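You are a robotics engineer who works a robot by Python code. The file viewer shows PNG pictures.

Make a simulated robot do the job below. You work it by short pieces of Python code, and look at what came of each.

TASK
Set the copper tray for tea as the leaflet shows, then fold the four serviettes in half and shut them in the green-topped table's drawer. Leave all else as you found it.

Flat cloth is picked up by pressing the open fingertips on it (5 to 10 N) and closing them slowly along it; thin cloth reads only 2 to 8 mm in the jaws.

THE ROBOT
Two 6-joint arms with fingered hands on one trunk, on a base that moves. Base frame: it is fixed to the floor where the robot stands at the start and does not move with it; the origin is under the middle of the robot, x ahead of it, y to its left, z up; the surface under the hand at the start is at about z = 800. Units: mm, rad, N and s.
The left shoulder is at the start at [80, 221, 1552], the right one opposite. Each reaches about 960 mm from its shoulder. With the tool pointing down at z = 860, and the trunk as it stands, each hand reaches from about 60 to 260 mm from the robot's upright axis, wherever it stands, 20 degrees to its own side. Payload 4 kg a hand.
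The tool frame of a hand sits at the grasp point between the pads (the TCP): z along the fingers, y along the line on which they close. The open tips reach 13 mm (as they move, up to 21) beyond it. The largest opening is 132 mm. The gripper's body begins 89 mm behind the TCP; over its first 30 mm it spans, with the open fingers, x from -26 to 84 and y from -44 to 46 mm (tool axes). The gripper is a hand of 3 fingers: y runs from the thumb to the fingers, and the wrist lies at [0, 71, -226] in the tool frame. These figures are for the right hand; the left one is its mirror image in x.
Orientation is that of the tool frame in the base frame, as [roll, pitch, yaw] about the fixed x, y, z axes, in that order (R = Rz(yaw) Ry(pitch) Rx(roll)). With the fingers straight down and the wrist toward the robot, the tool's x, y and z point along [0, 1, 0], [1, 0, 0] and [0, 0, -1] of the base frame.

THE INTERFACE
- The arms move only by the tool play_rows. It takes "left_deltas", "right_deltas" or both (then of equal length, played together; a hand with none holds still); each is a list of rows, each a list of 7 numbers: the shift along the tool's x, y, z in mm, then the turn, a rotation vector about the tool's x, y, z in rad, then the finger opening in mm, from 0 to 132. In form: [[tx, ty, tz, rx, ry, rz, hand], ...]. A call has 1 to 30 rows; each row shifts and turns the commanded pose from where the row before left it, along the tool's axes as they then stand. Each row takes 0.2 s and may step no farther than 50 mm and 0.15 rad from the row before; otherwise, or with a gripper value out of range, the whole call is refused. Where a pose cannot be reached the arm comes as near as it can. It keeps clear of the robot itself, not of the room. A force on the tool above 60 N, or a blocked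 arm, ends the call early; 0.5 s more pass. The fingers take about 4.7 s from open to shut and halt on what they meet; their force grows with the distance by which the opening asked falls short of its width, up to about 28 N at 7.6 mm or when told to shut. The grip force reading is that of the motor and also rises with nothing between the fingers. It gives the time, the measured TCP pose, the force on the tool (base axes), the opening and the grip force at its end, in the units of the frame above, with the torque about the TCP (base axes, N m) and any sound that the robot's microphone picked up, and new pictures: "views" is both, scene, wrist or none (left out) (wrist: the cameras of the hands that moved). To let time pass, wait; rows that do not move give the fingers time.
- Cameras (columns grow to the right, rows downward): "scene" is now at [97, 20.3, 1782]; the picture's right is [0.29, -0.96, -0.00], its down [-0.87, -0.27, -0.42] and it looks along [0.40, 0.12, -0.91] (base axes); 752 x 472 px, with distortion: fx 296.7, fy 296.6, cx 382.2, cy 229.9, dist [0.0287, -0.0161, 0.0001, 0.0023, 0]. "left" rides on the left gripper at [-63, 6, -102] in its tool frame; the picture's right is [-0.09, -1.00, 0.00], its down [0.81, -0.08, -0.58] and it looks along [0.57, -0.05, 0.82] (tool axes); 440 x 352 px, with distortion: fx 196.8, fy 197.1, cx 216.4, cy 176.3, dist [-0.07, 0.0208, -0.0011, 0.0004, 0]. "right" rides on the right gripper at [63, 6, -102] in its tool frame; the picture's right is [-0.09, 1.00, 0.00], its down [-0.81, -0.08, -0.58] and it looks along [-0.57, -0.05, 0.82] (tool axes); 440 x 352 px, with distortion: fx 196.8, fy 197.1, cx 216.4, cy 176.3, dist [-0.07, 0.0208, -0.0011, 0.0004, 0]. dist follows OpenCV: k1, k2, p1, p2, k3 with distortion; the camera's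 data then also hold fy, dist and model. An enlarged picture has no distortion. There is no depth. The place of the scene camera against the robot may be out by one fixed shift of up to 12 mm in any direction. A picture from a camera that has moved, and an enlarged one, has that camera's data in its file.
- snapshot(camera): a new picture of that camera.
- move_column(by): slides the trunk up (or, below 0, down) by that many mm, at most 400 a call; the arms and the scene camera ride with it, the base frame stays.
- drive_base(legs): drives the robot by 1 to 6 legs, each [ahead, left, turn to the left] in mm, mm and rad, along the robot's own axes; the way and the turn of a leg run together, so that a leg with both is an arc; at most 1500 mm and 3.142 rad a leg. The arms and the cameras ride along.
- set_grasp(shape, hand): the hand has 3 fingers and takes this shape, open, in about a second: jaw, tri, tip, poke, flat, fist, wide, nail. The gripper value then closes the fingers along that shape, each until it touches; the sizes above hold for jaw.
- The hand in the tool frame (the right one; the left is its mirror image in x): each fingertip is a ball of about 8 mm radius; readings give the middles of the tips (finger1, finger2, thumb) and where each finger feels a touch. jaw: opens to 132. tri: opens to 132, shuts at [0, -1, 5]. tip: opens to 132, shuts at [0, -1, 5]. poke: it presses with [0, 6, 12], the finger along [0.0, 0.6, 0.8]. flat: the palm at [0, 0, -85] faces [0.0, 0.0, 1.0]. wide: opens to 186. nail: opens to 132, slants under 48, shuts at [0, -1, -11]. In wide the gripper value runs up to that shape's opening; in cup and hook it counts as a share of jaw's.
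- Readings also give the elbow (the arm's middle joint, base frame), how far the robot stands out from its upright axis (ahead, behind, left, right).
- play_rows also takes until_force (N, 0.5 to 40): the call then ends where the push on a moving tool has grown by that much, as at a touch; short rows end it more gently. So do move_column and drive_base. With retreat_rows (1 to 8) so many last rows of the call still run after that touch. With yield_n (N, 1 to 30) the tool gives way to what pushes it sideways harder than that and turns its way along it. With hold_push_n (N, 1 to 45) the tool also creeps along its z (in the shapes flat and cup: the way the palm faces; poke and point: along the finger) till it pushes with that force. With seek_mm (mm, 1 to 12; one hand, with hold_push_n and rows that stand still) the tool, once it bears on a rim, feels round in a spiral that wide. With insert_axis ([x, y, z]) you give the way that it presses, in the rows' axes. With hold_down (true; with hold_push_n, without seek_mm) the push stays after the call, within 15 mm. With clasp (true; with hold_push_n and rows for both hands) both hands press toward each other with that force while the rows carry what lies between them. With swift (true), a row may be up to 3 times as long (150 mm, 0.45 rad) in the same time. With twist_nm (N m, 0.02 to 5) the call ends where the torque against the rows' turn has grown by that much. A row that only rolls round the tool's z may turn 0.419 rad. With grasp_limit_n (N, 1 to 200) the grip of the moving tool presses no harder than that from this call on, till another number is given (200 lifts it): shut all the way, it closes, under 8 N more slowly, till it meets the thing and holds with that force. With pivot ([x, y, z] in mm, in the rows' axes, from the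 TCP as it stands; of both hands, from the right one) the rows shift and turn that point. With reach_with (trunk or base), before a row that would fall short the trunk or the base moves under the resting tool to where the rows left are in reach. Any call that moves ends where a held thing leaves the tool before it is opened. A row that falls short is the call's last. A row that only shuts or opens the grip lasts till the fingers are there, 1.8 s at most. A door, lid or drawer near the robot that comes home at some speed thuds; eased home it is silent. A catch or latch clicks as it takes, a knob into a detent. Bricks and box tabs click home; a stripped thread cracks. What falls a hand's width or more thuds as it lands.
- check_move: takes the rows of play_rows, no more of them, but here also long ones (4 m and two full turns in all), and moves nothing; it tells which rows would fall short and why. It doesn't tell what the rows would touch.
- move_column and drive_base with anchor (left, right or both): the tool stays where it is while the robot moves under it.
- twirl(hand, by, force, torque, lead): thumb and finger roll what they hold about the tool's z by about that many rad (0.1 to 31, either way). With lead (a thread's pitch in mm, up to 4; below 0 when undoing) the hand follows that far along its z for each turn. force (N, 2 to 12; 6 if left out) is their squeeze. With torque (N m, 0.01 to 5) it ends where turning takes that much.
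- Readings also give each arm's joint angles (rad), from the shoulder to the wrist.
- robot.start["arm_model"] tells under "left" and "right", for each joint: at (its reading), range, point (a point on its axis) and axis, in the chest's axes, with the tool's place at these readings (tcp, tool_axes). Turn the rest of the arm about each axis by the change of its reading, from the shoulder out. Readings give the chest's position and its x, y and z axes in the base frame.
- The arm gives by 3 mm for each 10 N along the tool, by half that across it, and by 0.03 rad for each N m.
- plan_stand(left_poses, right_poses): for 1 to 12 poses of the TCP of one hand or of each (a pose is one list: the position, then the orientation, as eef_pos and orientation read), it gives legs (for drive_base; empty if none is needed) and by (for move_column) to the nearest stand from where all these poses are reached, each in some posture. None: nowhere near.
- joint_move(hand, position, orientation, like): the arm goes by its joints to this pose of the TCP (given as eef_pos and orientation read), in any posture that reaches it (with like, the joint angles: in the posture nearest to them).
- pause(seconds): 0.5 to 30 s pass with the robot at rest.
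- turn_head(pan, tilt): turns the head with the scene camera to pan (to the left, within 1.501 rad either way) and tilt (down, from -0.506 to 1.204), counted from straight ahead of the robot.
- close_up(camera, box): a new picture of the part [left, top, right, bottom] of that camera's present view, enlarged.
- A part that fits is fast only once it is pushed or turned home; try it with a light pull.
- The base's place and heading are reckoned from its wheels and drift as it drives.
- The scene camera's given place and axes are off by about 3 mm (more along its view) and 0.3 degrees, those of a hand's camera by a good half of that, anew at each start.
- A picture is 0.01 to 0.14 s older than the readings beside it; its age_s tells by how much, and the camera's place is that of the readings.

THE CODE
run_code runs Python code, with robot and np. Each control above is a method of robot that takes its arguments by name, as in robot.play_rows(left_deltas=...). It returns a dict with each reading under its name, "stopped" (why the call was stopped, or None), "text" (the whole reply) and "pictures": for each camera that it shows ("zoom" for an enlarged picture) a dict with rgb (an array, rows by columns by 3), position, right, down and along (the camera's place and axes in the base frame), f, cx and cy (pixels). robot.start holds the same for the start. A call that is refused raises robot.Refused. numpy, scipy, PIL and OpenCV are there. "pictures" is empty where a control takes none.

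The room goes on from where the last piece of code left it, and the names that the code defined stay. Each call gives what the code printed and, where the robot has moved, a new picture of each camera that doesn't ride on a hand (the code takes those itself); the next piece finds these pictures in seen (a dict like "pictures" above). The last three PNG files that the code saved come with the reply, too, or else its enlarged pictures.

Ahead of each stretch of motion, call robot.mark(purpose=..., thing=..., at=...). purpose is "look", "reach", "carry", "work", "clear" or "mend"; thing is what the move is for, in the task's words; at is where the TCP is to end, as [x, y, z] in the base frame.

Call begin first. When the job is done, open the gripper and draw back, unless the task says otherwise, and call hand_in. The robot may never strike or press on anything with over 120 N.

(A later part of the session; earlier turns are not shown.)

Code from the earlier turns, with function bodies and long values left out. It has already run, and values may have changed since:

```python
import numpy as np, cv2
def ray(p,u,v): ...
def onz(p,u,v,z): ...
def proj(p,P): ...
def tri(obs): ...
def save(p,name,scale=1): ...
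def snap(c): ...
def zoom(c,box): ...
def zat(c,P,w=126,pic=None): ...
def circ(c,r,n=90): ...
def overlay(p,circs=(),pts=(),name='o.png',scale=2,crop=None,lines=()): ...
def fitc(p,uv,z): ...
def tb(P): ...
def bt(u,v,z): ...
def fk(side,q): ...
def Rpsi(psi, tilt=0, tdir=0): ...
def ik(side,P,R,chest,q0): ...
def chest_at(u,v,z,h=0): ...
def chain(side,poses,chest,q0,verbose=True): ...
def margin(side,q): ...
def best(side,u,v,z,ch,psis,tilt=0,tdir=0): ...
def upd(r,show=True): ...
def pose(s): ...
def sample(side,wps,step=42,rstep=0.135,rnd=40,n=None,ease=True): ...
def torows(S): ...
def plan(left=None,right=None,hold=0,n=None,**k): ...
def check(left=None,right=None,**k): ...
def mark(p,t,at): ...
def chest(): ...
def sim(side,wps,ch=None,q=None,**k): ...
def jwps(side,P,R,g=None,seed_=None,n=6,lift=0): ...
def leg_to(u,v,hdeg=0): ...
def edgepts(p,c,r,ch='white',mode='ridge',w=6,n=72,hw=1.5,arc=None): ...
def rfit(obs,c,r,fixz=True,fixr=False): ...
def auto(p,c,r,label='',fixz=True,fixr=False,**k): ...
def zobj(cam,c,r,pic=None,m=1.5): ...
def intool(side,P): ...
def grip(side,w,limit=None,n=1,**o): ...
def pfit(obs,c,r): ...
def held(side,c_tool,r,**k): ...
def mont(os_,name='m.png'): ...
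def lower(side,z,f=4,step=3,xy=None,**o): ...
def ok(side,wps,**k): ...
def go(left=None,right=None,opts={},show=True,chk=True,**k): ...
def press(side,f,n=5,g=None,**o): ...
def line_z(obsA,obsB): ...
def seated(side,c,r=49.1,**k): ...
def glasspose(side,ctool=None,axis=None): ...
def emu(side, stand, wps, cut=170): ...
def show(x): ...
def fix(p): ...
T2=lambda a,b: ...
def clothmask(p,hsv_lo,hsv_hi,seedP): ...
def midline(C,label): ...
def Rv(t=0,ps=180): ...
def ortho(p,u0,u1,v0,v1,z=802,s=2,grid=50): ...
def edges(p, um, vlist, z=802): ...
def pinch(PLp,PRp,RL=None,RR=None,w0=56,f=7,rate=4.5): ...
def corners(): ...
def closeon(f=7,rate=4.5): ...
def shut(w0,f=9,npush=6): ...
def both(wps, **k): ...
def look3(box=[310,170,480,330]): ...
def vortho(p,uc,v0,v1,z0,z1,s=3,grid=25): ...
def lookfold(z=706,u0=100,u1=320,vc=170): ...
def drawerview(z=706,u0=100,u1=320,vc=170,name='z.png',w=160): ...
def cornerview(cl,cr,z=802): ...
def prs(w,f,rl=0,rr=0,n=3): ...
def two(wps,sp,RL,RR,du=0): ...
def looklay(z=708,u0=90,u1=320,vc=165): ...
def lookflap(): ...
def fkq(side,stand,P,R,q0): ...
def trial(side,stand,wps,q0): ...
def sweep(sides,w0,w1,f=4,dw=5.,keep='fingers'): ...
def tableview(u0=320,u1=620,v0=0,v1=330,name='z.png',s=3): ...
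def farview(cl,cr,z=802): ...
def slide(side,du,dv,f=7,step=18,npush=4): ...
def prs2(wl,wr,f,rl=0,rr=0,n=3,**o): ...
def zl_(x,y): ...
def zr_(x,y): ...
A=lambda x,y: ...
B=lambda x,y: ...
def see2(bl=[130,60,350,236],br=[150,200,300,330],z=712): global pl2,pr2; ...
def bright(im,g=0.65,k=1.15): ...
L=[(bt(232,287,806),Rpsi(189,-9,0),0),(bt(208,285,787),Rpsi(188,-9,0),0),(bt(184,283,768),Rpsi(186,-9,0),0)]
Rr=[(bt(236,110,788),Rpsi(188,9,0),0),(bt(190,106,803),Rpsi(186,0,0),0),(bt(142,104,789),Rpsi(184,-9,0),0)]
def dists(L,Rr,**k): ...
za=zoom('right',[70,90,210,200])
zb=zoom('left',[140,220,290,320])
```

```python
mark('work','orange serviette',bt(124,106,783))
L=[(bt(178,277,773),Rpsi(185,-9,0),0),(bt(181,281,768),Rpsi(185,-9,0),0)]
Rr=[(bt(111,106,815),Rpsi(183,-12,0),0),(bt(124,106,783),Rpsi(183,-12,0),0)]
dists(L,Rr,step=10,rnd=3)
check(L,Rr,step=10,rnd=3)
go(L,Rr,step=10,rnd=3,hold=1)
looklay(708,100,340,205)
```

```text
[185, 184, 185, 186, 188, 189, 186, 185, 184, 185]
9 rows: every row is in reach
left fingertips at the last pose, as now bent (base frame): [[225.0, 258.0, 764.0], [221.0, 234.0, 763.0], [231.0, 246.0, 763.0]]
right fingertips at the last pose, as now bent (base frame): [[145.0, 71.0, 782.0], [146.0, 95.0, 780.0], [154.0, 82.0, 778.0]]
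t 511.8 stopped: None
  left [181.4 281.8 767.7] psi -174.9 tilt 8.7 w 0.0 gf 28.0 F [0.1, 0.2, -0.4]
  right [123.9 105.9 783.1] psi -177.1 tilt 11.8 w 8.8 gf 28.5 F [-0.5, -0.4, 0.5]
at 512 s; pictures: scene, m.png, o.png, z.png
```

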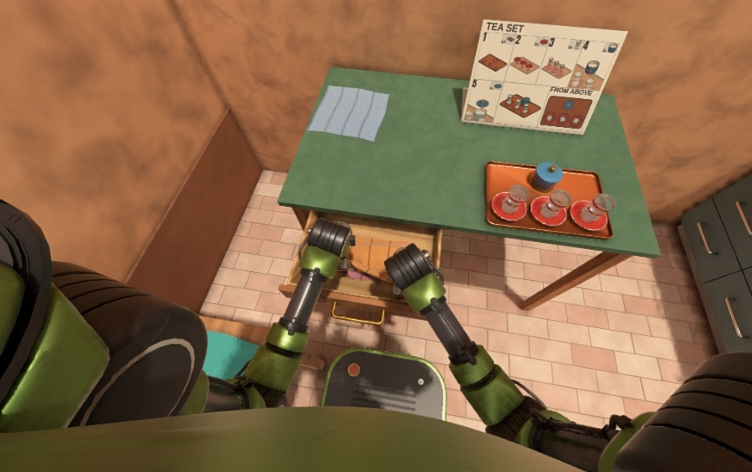

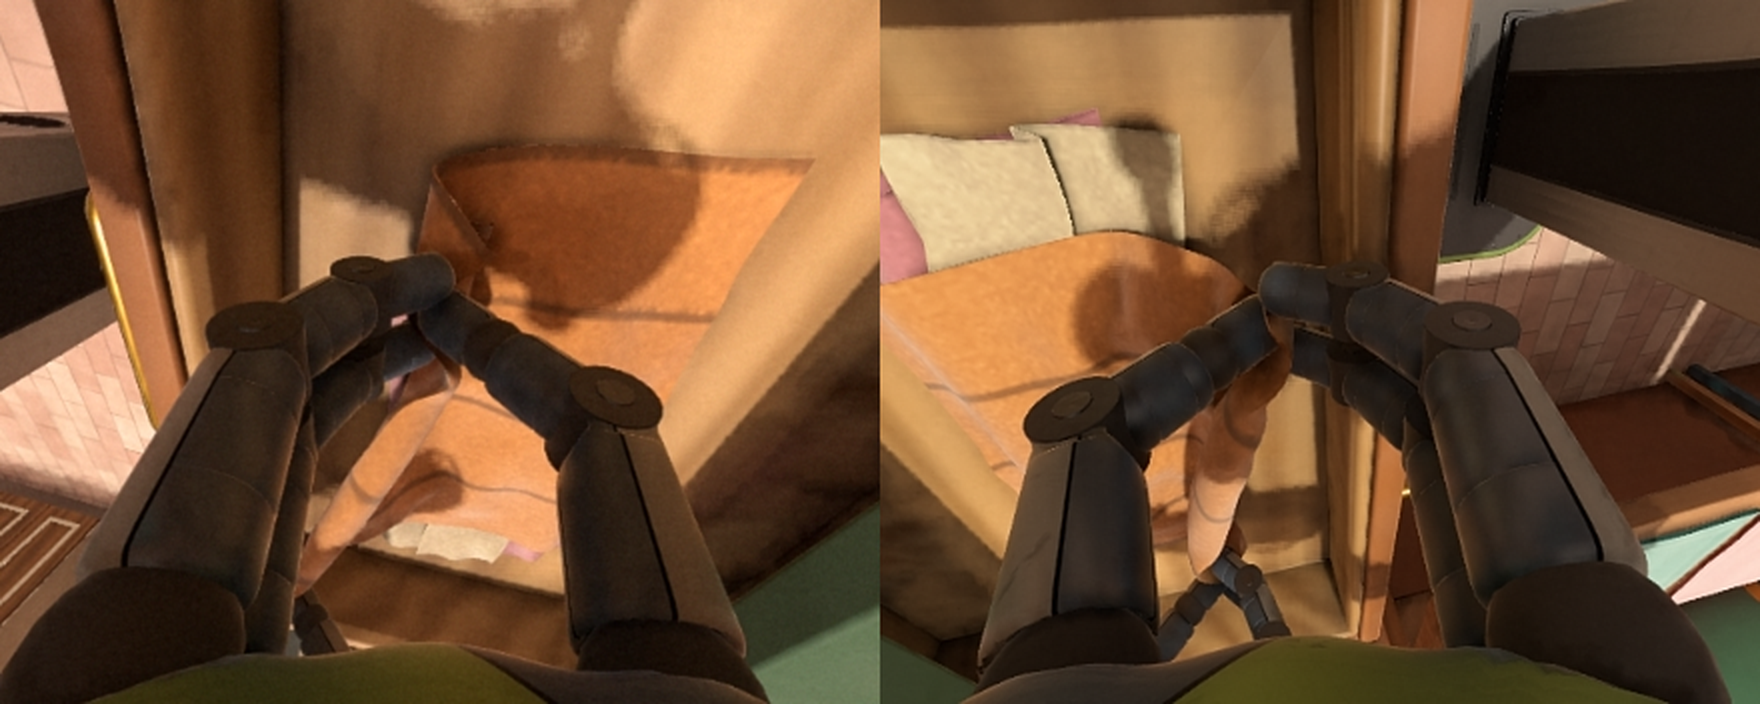

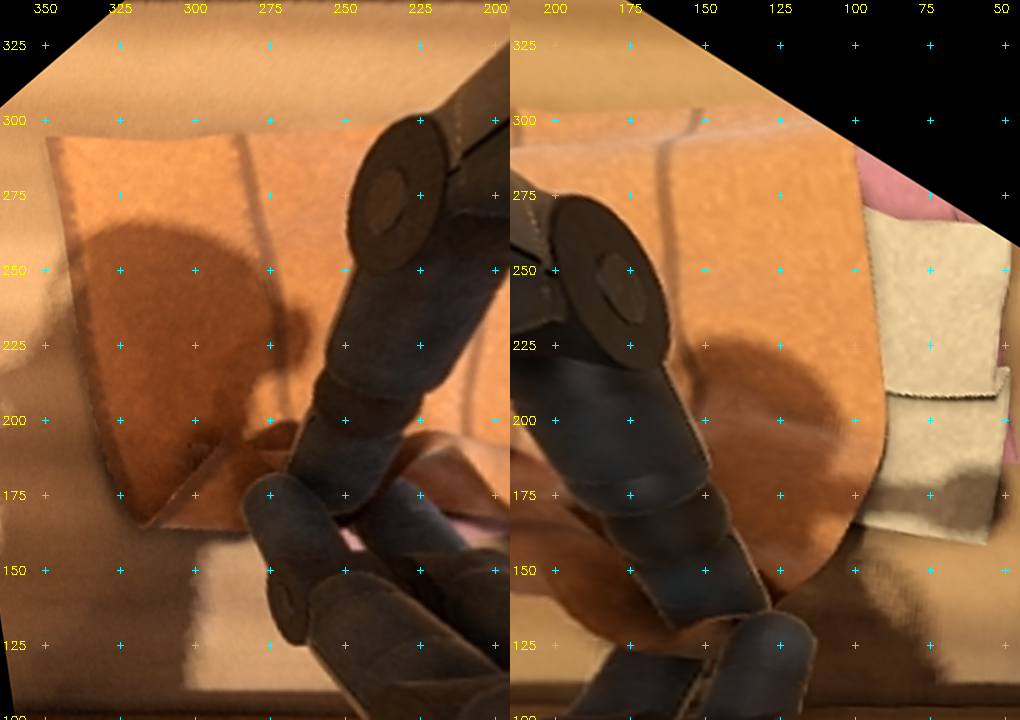

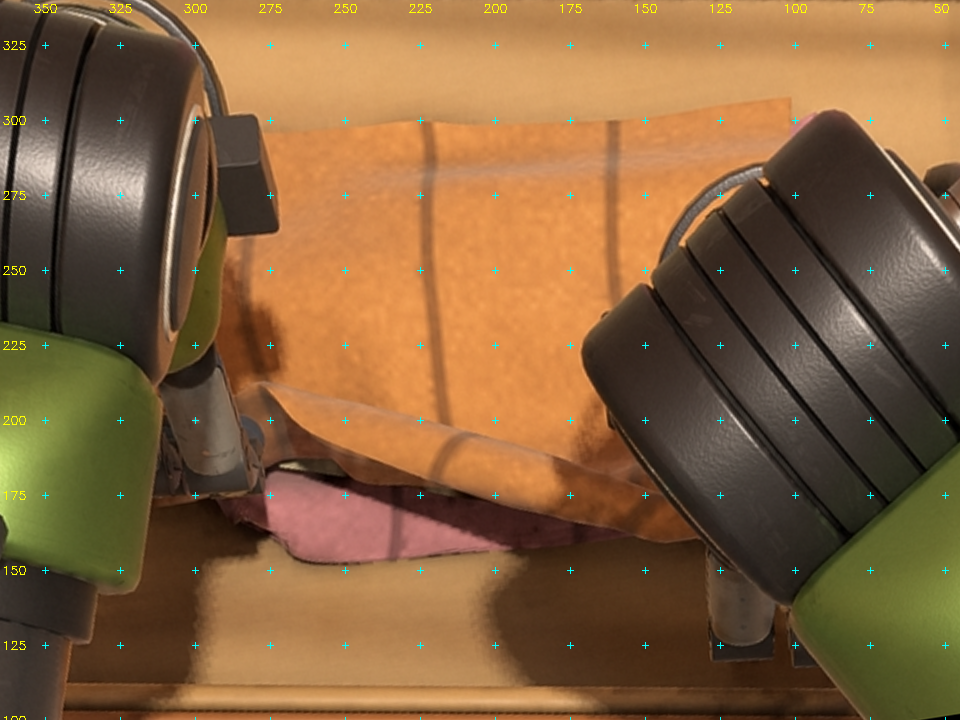

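```python
mark('work','orange serviette',bt(277,119,746))
L=[(bt(210,287,770),Rpsi(185,-6,0),0),(bt(243,294,769),Rpsi(185,4,0),0),(bt(263,297,766),Rpsi(185,14,0),0)]
Rr=[(bt(185,112,776),Rpsi(183,-8,0),0),(bt(240,117,766),Rpsi(183,6,0),0),(bt(276,119,749),Rpsi(183,22,0),0)]
dists(L,Rr,step=14,rnd=20)
go(L,Rr,step=14,rnd=20)
go([(bt(249,297,742),Rpsi(185,6,0),0)],None,step=9,hold=1)
lookfold(710,120,340,220)
```

```text
[186, 185, 183, 181, 180, 178, 178, 177, 177, 177, 177, 178, 179, 179]
t 515.0 stopped: None
  left [262.5 296.8 765.8] psi -174.6 tilt 13.8 w 0.0 gf 27.9 F [-0.9, 0.4, -0.3]
  right [275.7 118.6 748.7] psi -176.7 tilt 22.1 w 8.2 gf 28.2 F [-0.2, 0.2, 0.2]
t 516.5 stopped: None
  left [249.2 296.6 742.7] psi -175.0 tilt 6.1 w 0.0 gf 28.1 F [-0.4, 0.8, 0.0]
  right [276.4 119.  748.3] psi -176.7 tilt 22.1 w 8.2 gf 27.5 F [0.1, 0.7, 0.0]
at 517 s; pictures: scene, m.png, o.png, z.png
```

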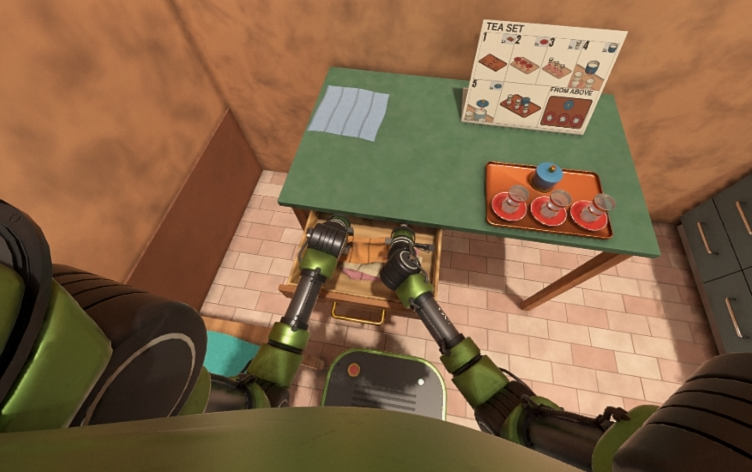

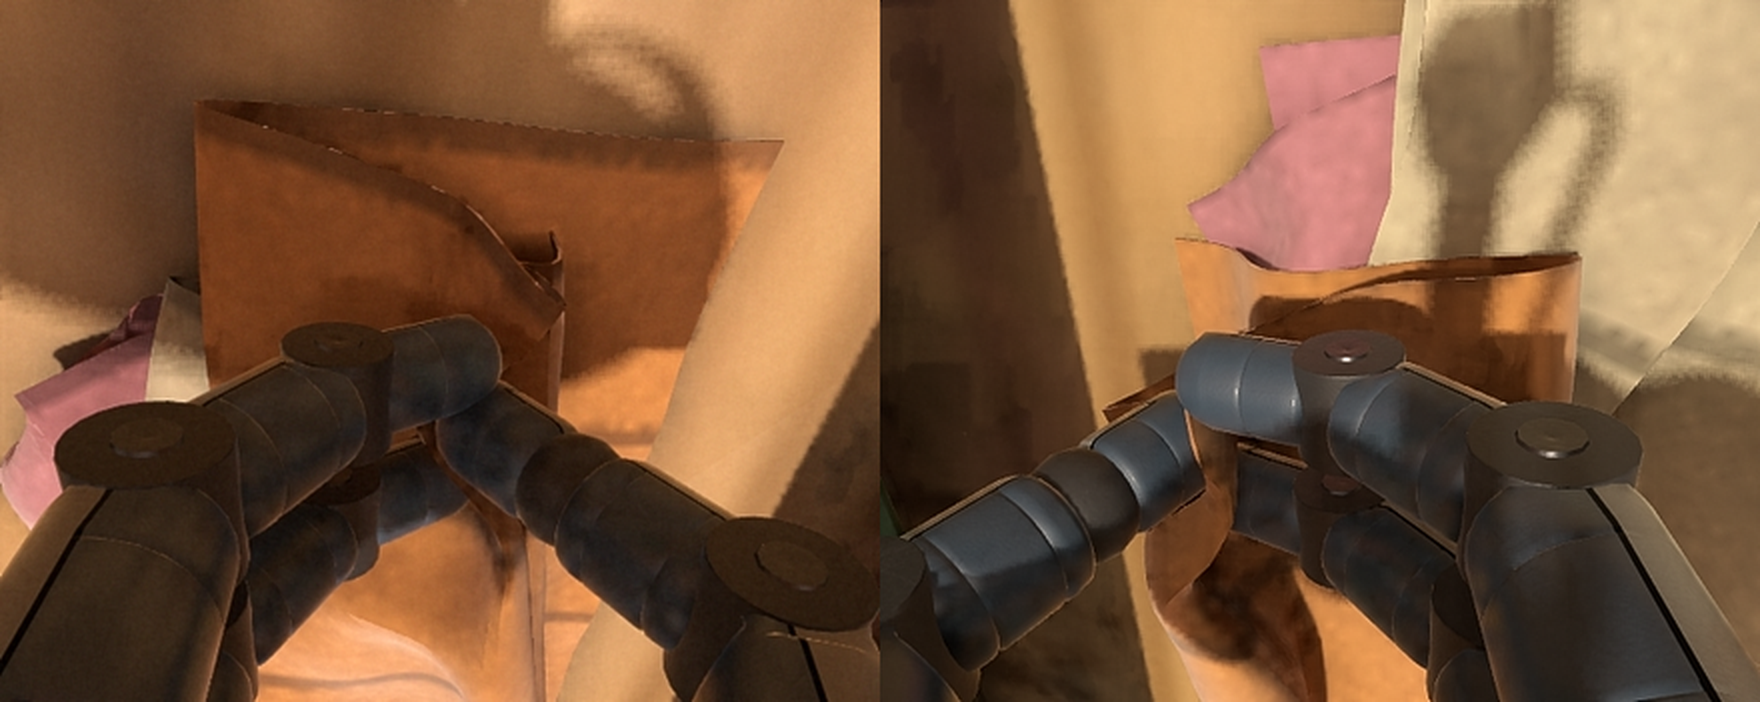

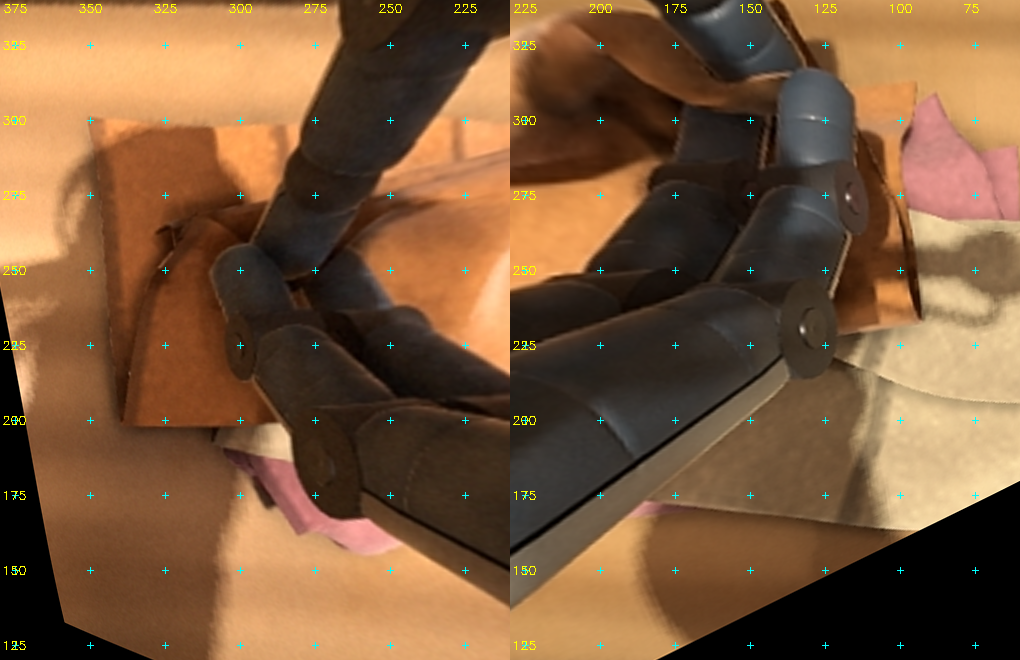

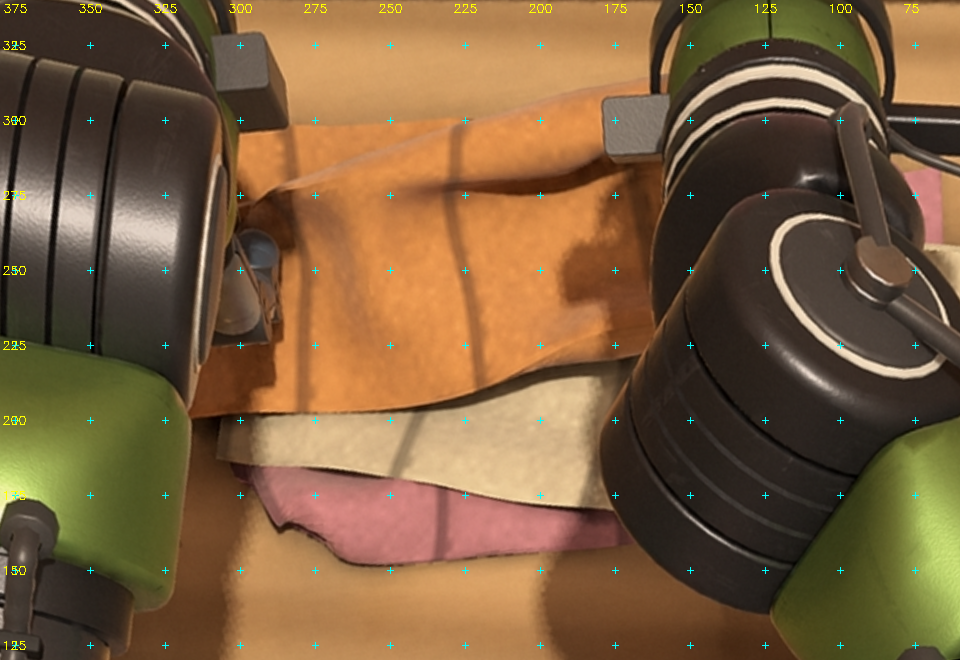

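```python
za=zoom('left',[140,205,290,320]);zb=zoom('right',[150,95,310,200])
save(np.hstack([bright(za['rgb'],0.85,1.0),bright(zb['rgb'],0.7,1.1)]),'o.png',2)
save(np.hstack([snap('left')['rgb'],snap('right')['rgb']]),'m.png',2)
```

```text
at 517 s; pictures: o.png, m.png
```

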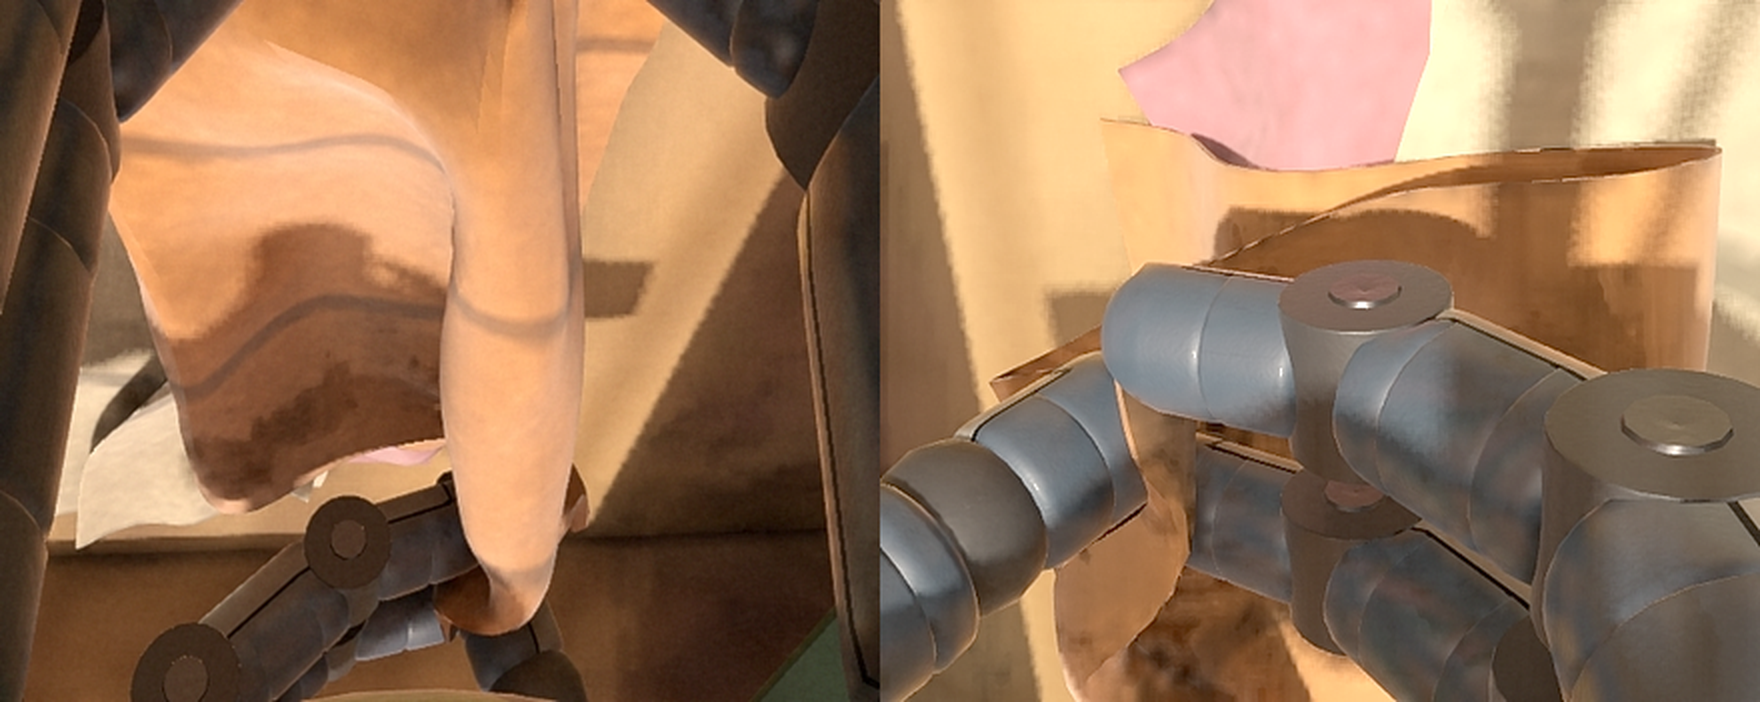

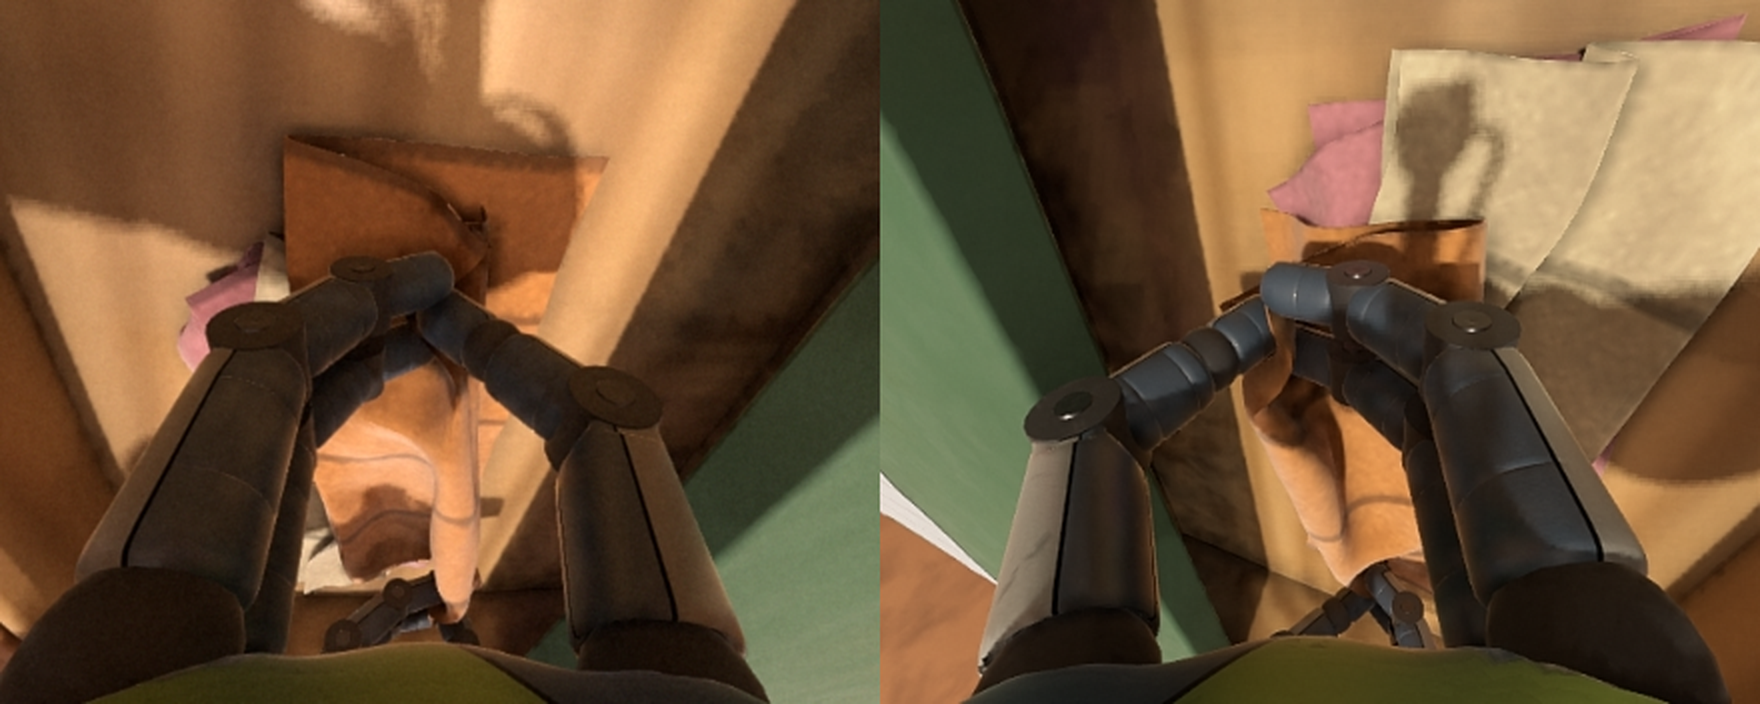

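```python
mark('mend','orange serviette',bt(130,107,786))
L=[(bt(243,292,770),Rpsi(185,2,0),0),(bt(212,284,782),Rpsi(185,-5,0),0),(bt(182,276,778),Rpsi(185,-9,0),0),(bt(186,281,768),Rpsi(185,-9,0),0)]
Rr=[(bt(246,115,798),Rpsi(183,12,0),0),(bt(182,110,828),Rpsi(183,-2,0),0),(bt(114,107,818),Rpsi(183,-12,0),0),(bt(130,107,786),Rpsi(183,-11,0),0)]
dists(L,Rr,step=17,rnd=8)
check(L,Rr,step=17,rnd=8)
```

```text
[180, 179, 179, 179, 180, 180, 181, 182, 184, 184, 185, 186, 188, 185, 183, 184]
15 rows: every row is in reach
left fingertips at the last pose, as now bent (base frame): [[230.0, 257.0, 763.0], [226.0, 233.0, 763.0], [236.0, 245.0, 764.0]]
right fingertips at the last pose, as now bent (base frame): [[149.0, 70.0, 785.0], [151.0, 94.0, 782.0], [160.0, 81.0, 783.0]]
at 517 s; pictures: scene
```

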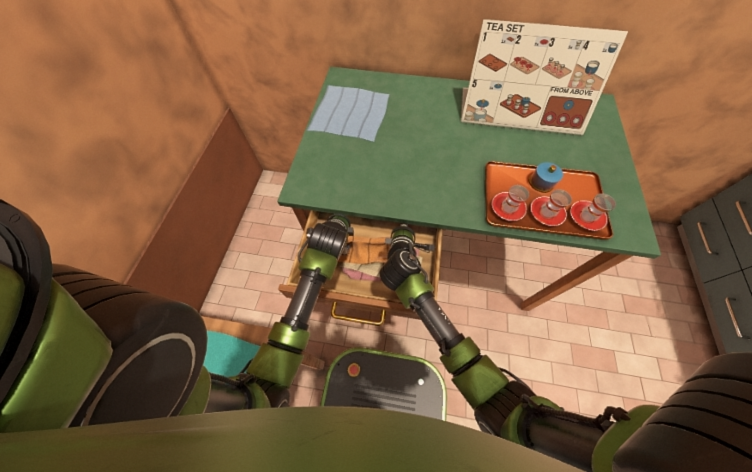

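```python
go(L,Rr,step=17,rnd=8,hold=1)
looklay(708,100,340,215)
```

```text
t 520.0 stopped: None
  left [186.5 280.9 768. ] psi -175.0 tilt 9.2 w 0.0 gf 28.4 F [0.2, 0.2, 0.0]
  right [129.9 106.4 786.2] psi -176.9 tilt 11.2 w 8.5 gf 27.8 F [-0.4, -0.8, 0.6]
at 520 s; pictures: scene, m.png, o.png, z.png
```

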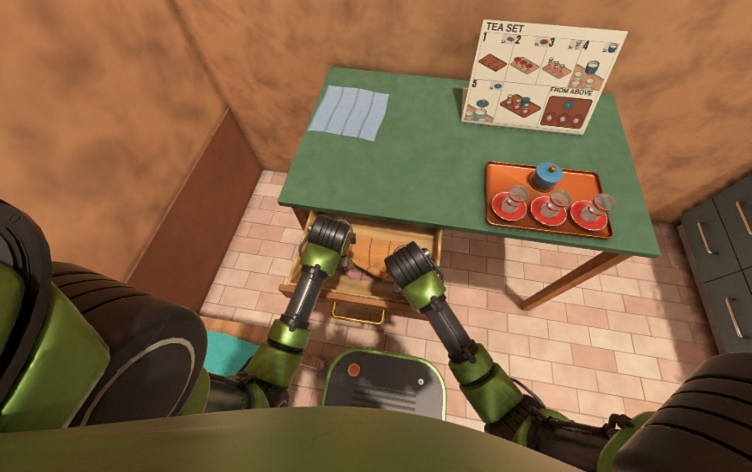

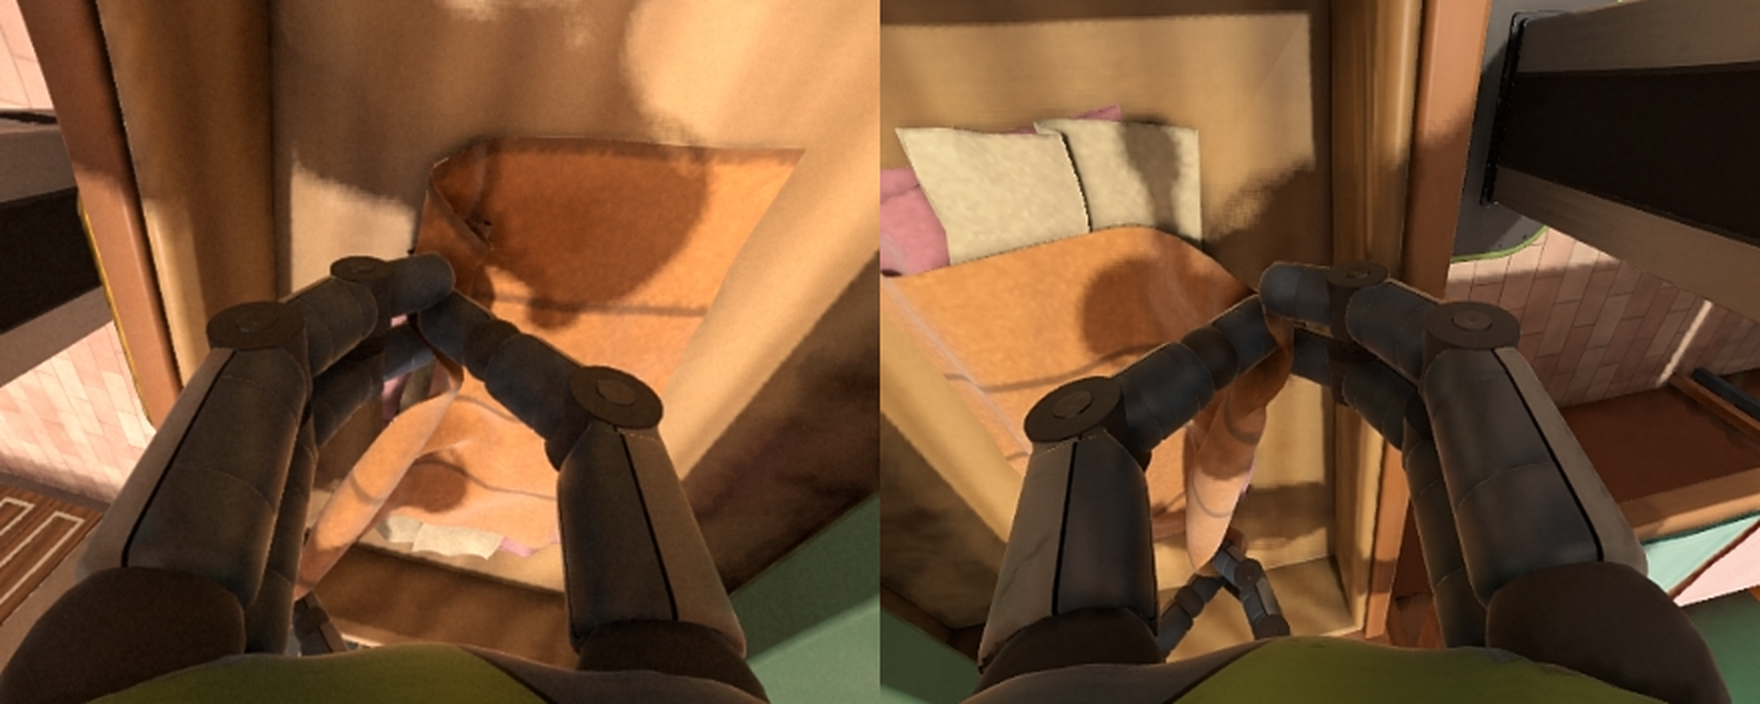

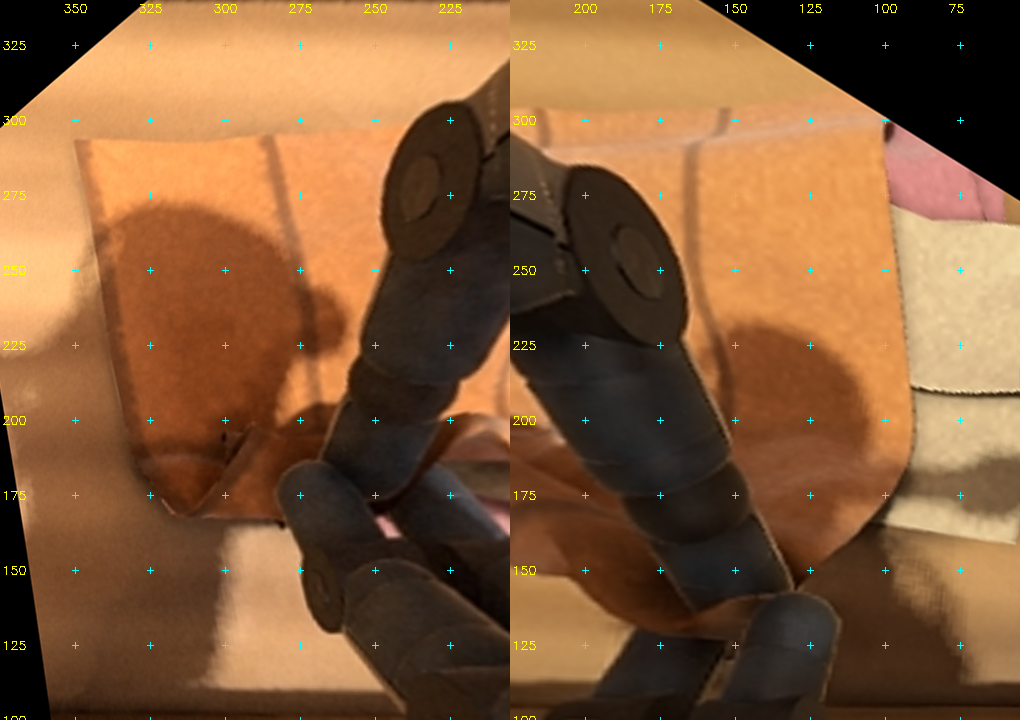

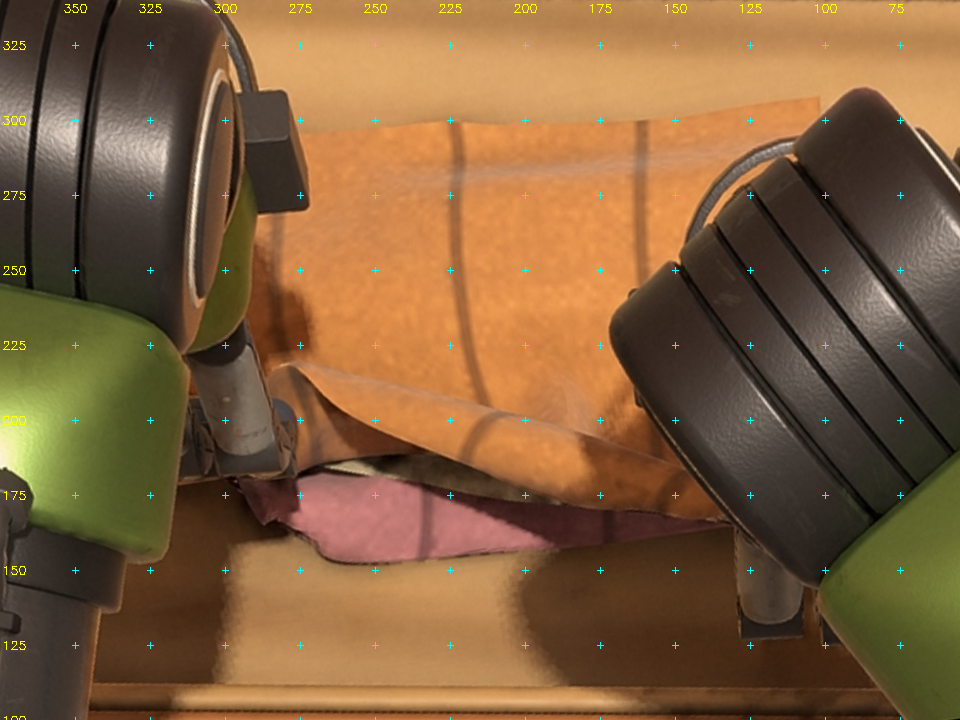

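```python
mark('work','orange serviette',bt(243,119,747))
L=[(bt(214,287,770),Rpsi(185,-5,0),0),(bt(248,295,768),Rpsi(185,4,0),0),(bt(266,299,762),Rpsi(185,14,0),0),(bt(260,301,742),Rpsi(185,12,0),0)]
Rr=[(bt(165,111,799),Rpsi(183,-8,0),0),(bt(205,115,795),Rpsi(183,-2,0),0),(bt(232,118,773),Rpsi(183,6,0),0),(bt(243,119,748),Rpsi(183,12,0),0)]
dists(L,Rr,step=13,rnd=12)
go(L,Rr,step=13,rnd=12,hold=1)
lookfold(710,120,340,220)
```

```text
[184, 184, 184, 185, 185, 185, 185, 184, 185, 185, 184, 183, 183]
t 523.3 stopped: None
  left [259.7 301.2 742.2] psi -175.2 tilt 12.2 w 0.0 gf 28.3 F [-0.1, 0.6, 0.0]
  right [242.7 119.6 749. ] psi -176.9 tilt 12.0 w 8.5 gf 27.5 F [0.1, -0.1, 0.3]
at 523 s; pictures: scene, m.png, o.png, z.png
```

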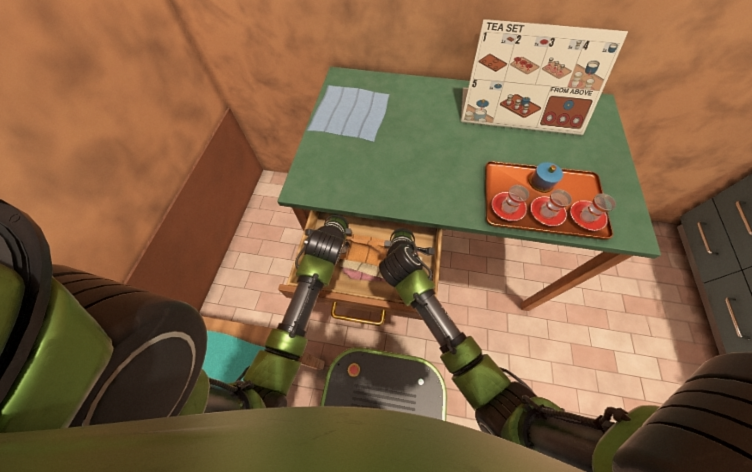

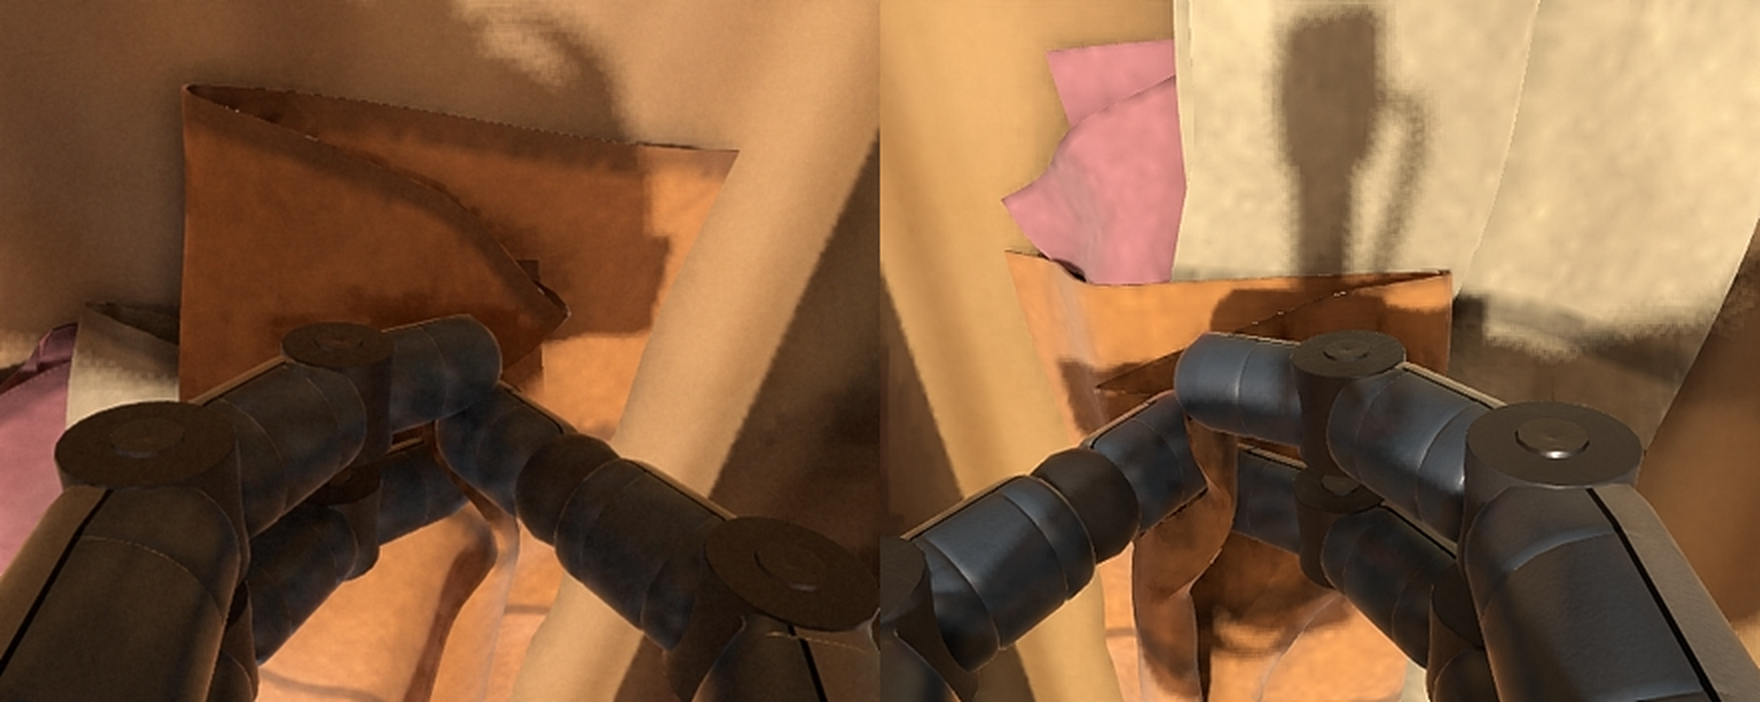

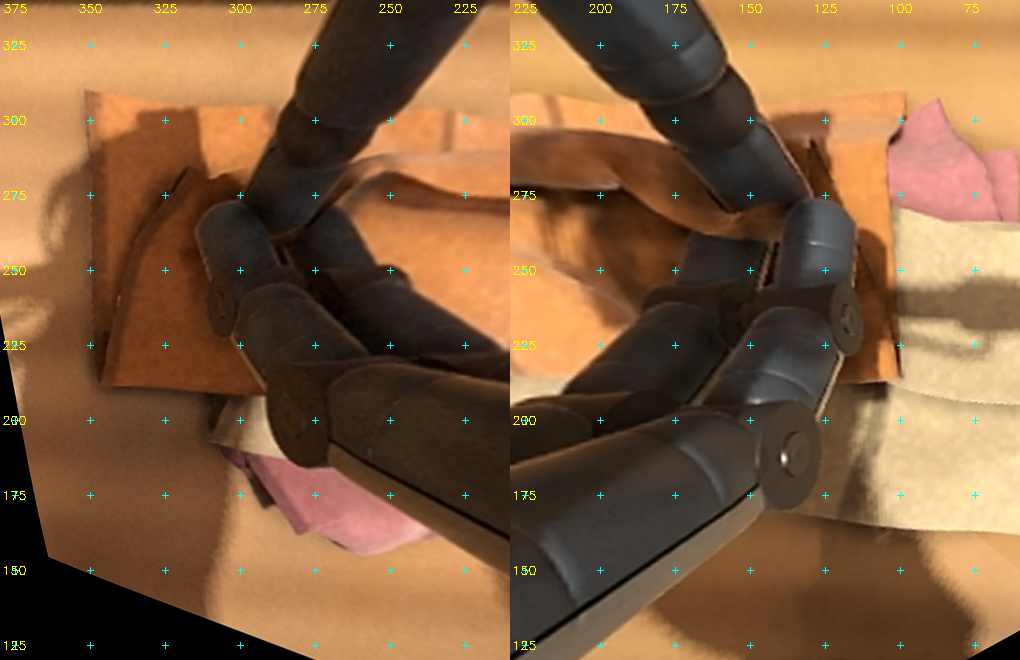

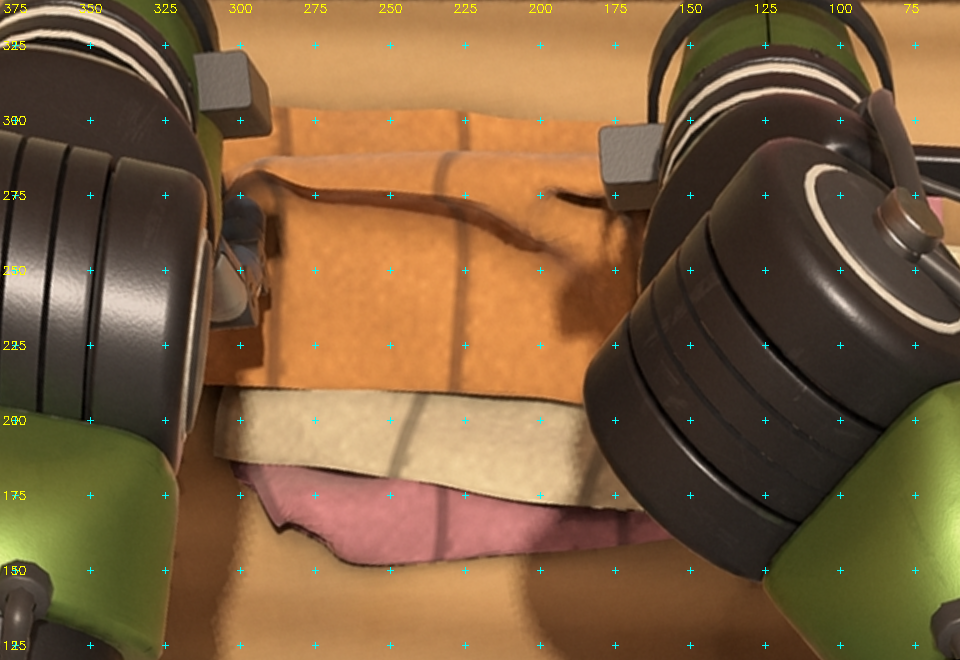

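```python
mark('work','orange serviette',bt(281,116,743))
Rr=[(bt(262,118,752),Rpsi(183,18,0),0),(bt(281,116,743),Rpsi(183,26,0),0)]
go(None,Rr,step=9,rnd=10,hold=1)
lookfold(710,120,350,220)
```

```text
t 525.0 stopped: None
  left [259.7 301.  742.3] psi -175.2 tilt 12.2 w 0.0 gf 28.3 F [-0.3, 0.5, -0.1]
  right [280.4 115.9 742.7] psi -176.7 tilt 26.0 w 8.2 gf 28.5 F [0.0, 0.6, -0.3]
at 525 s; pictures: scene, m.png, o.png, z.png
```

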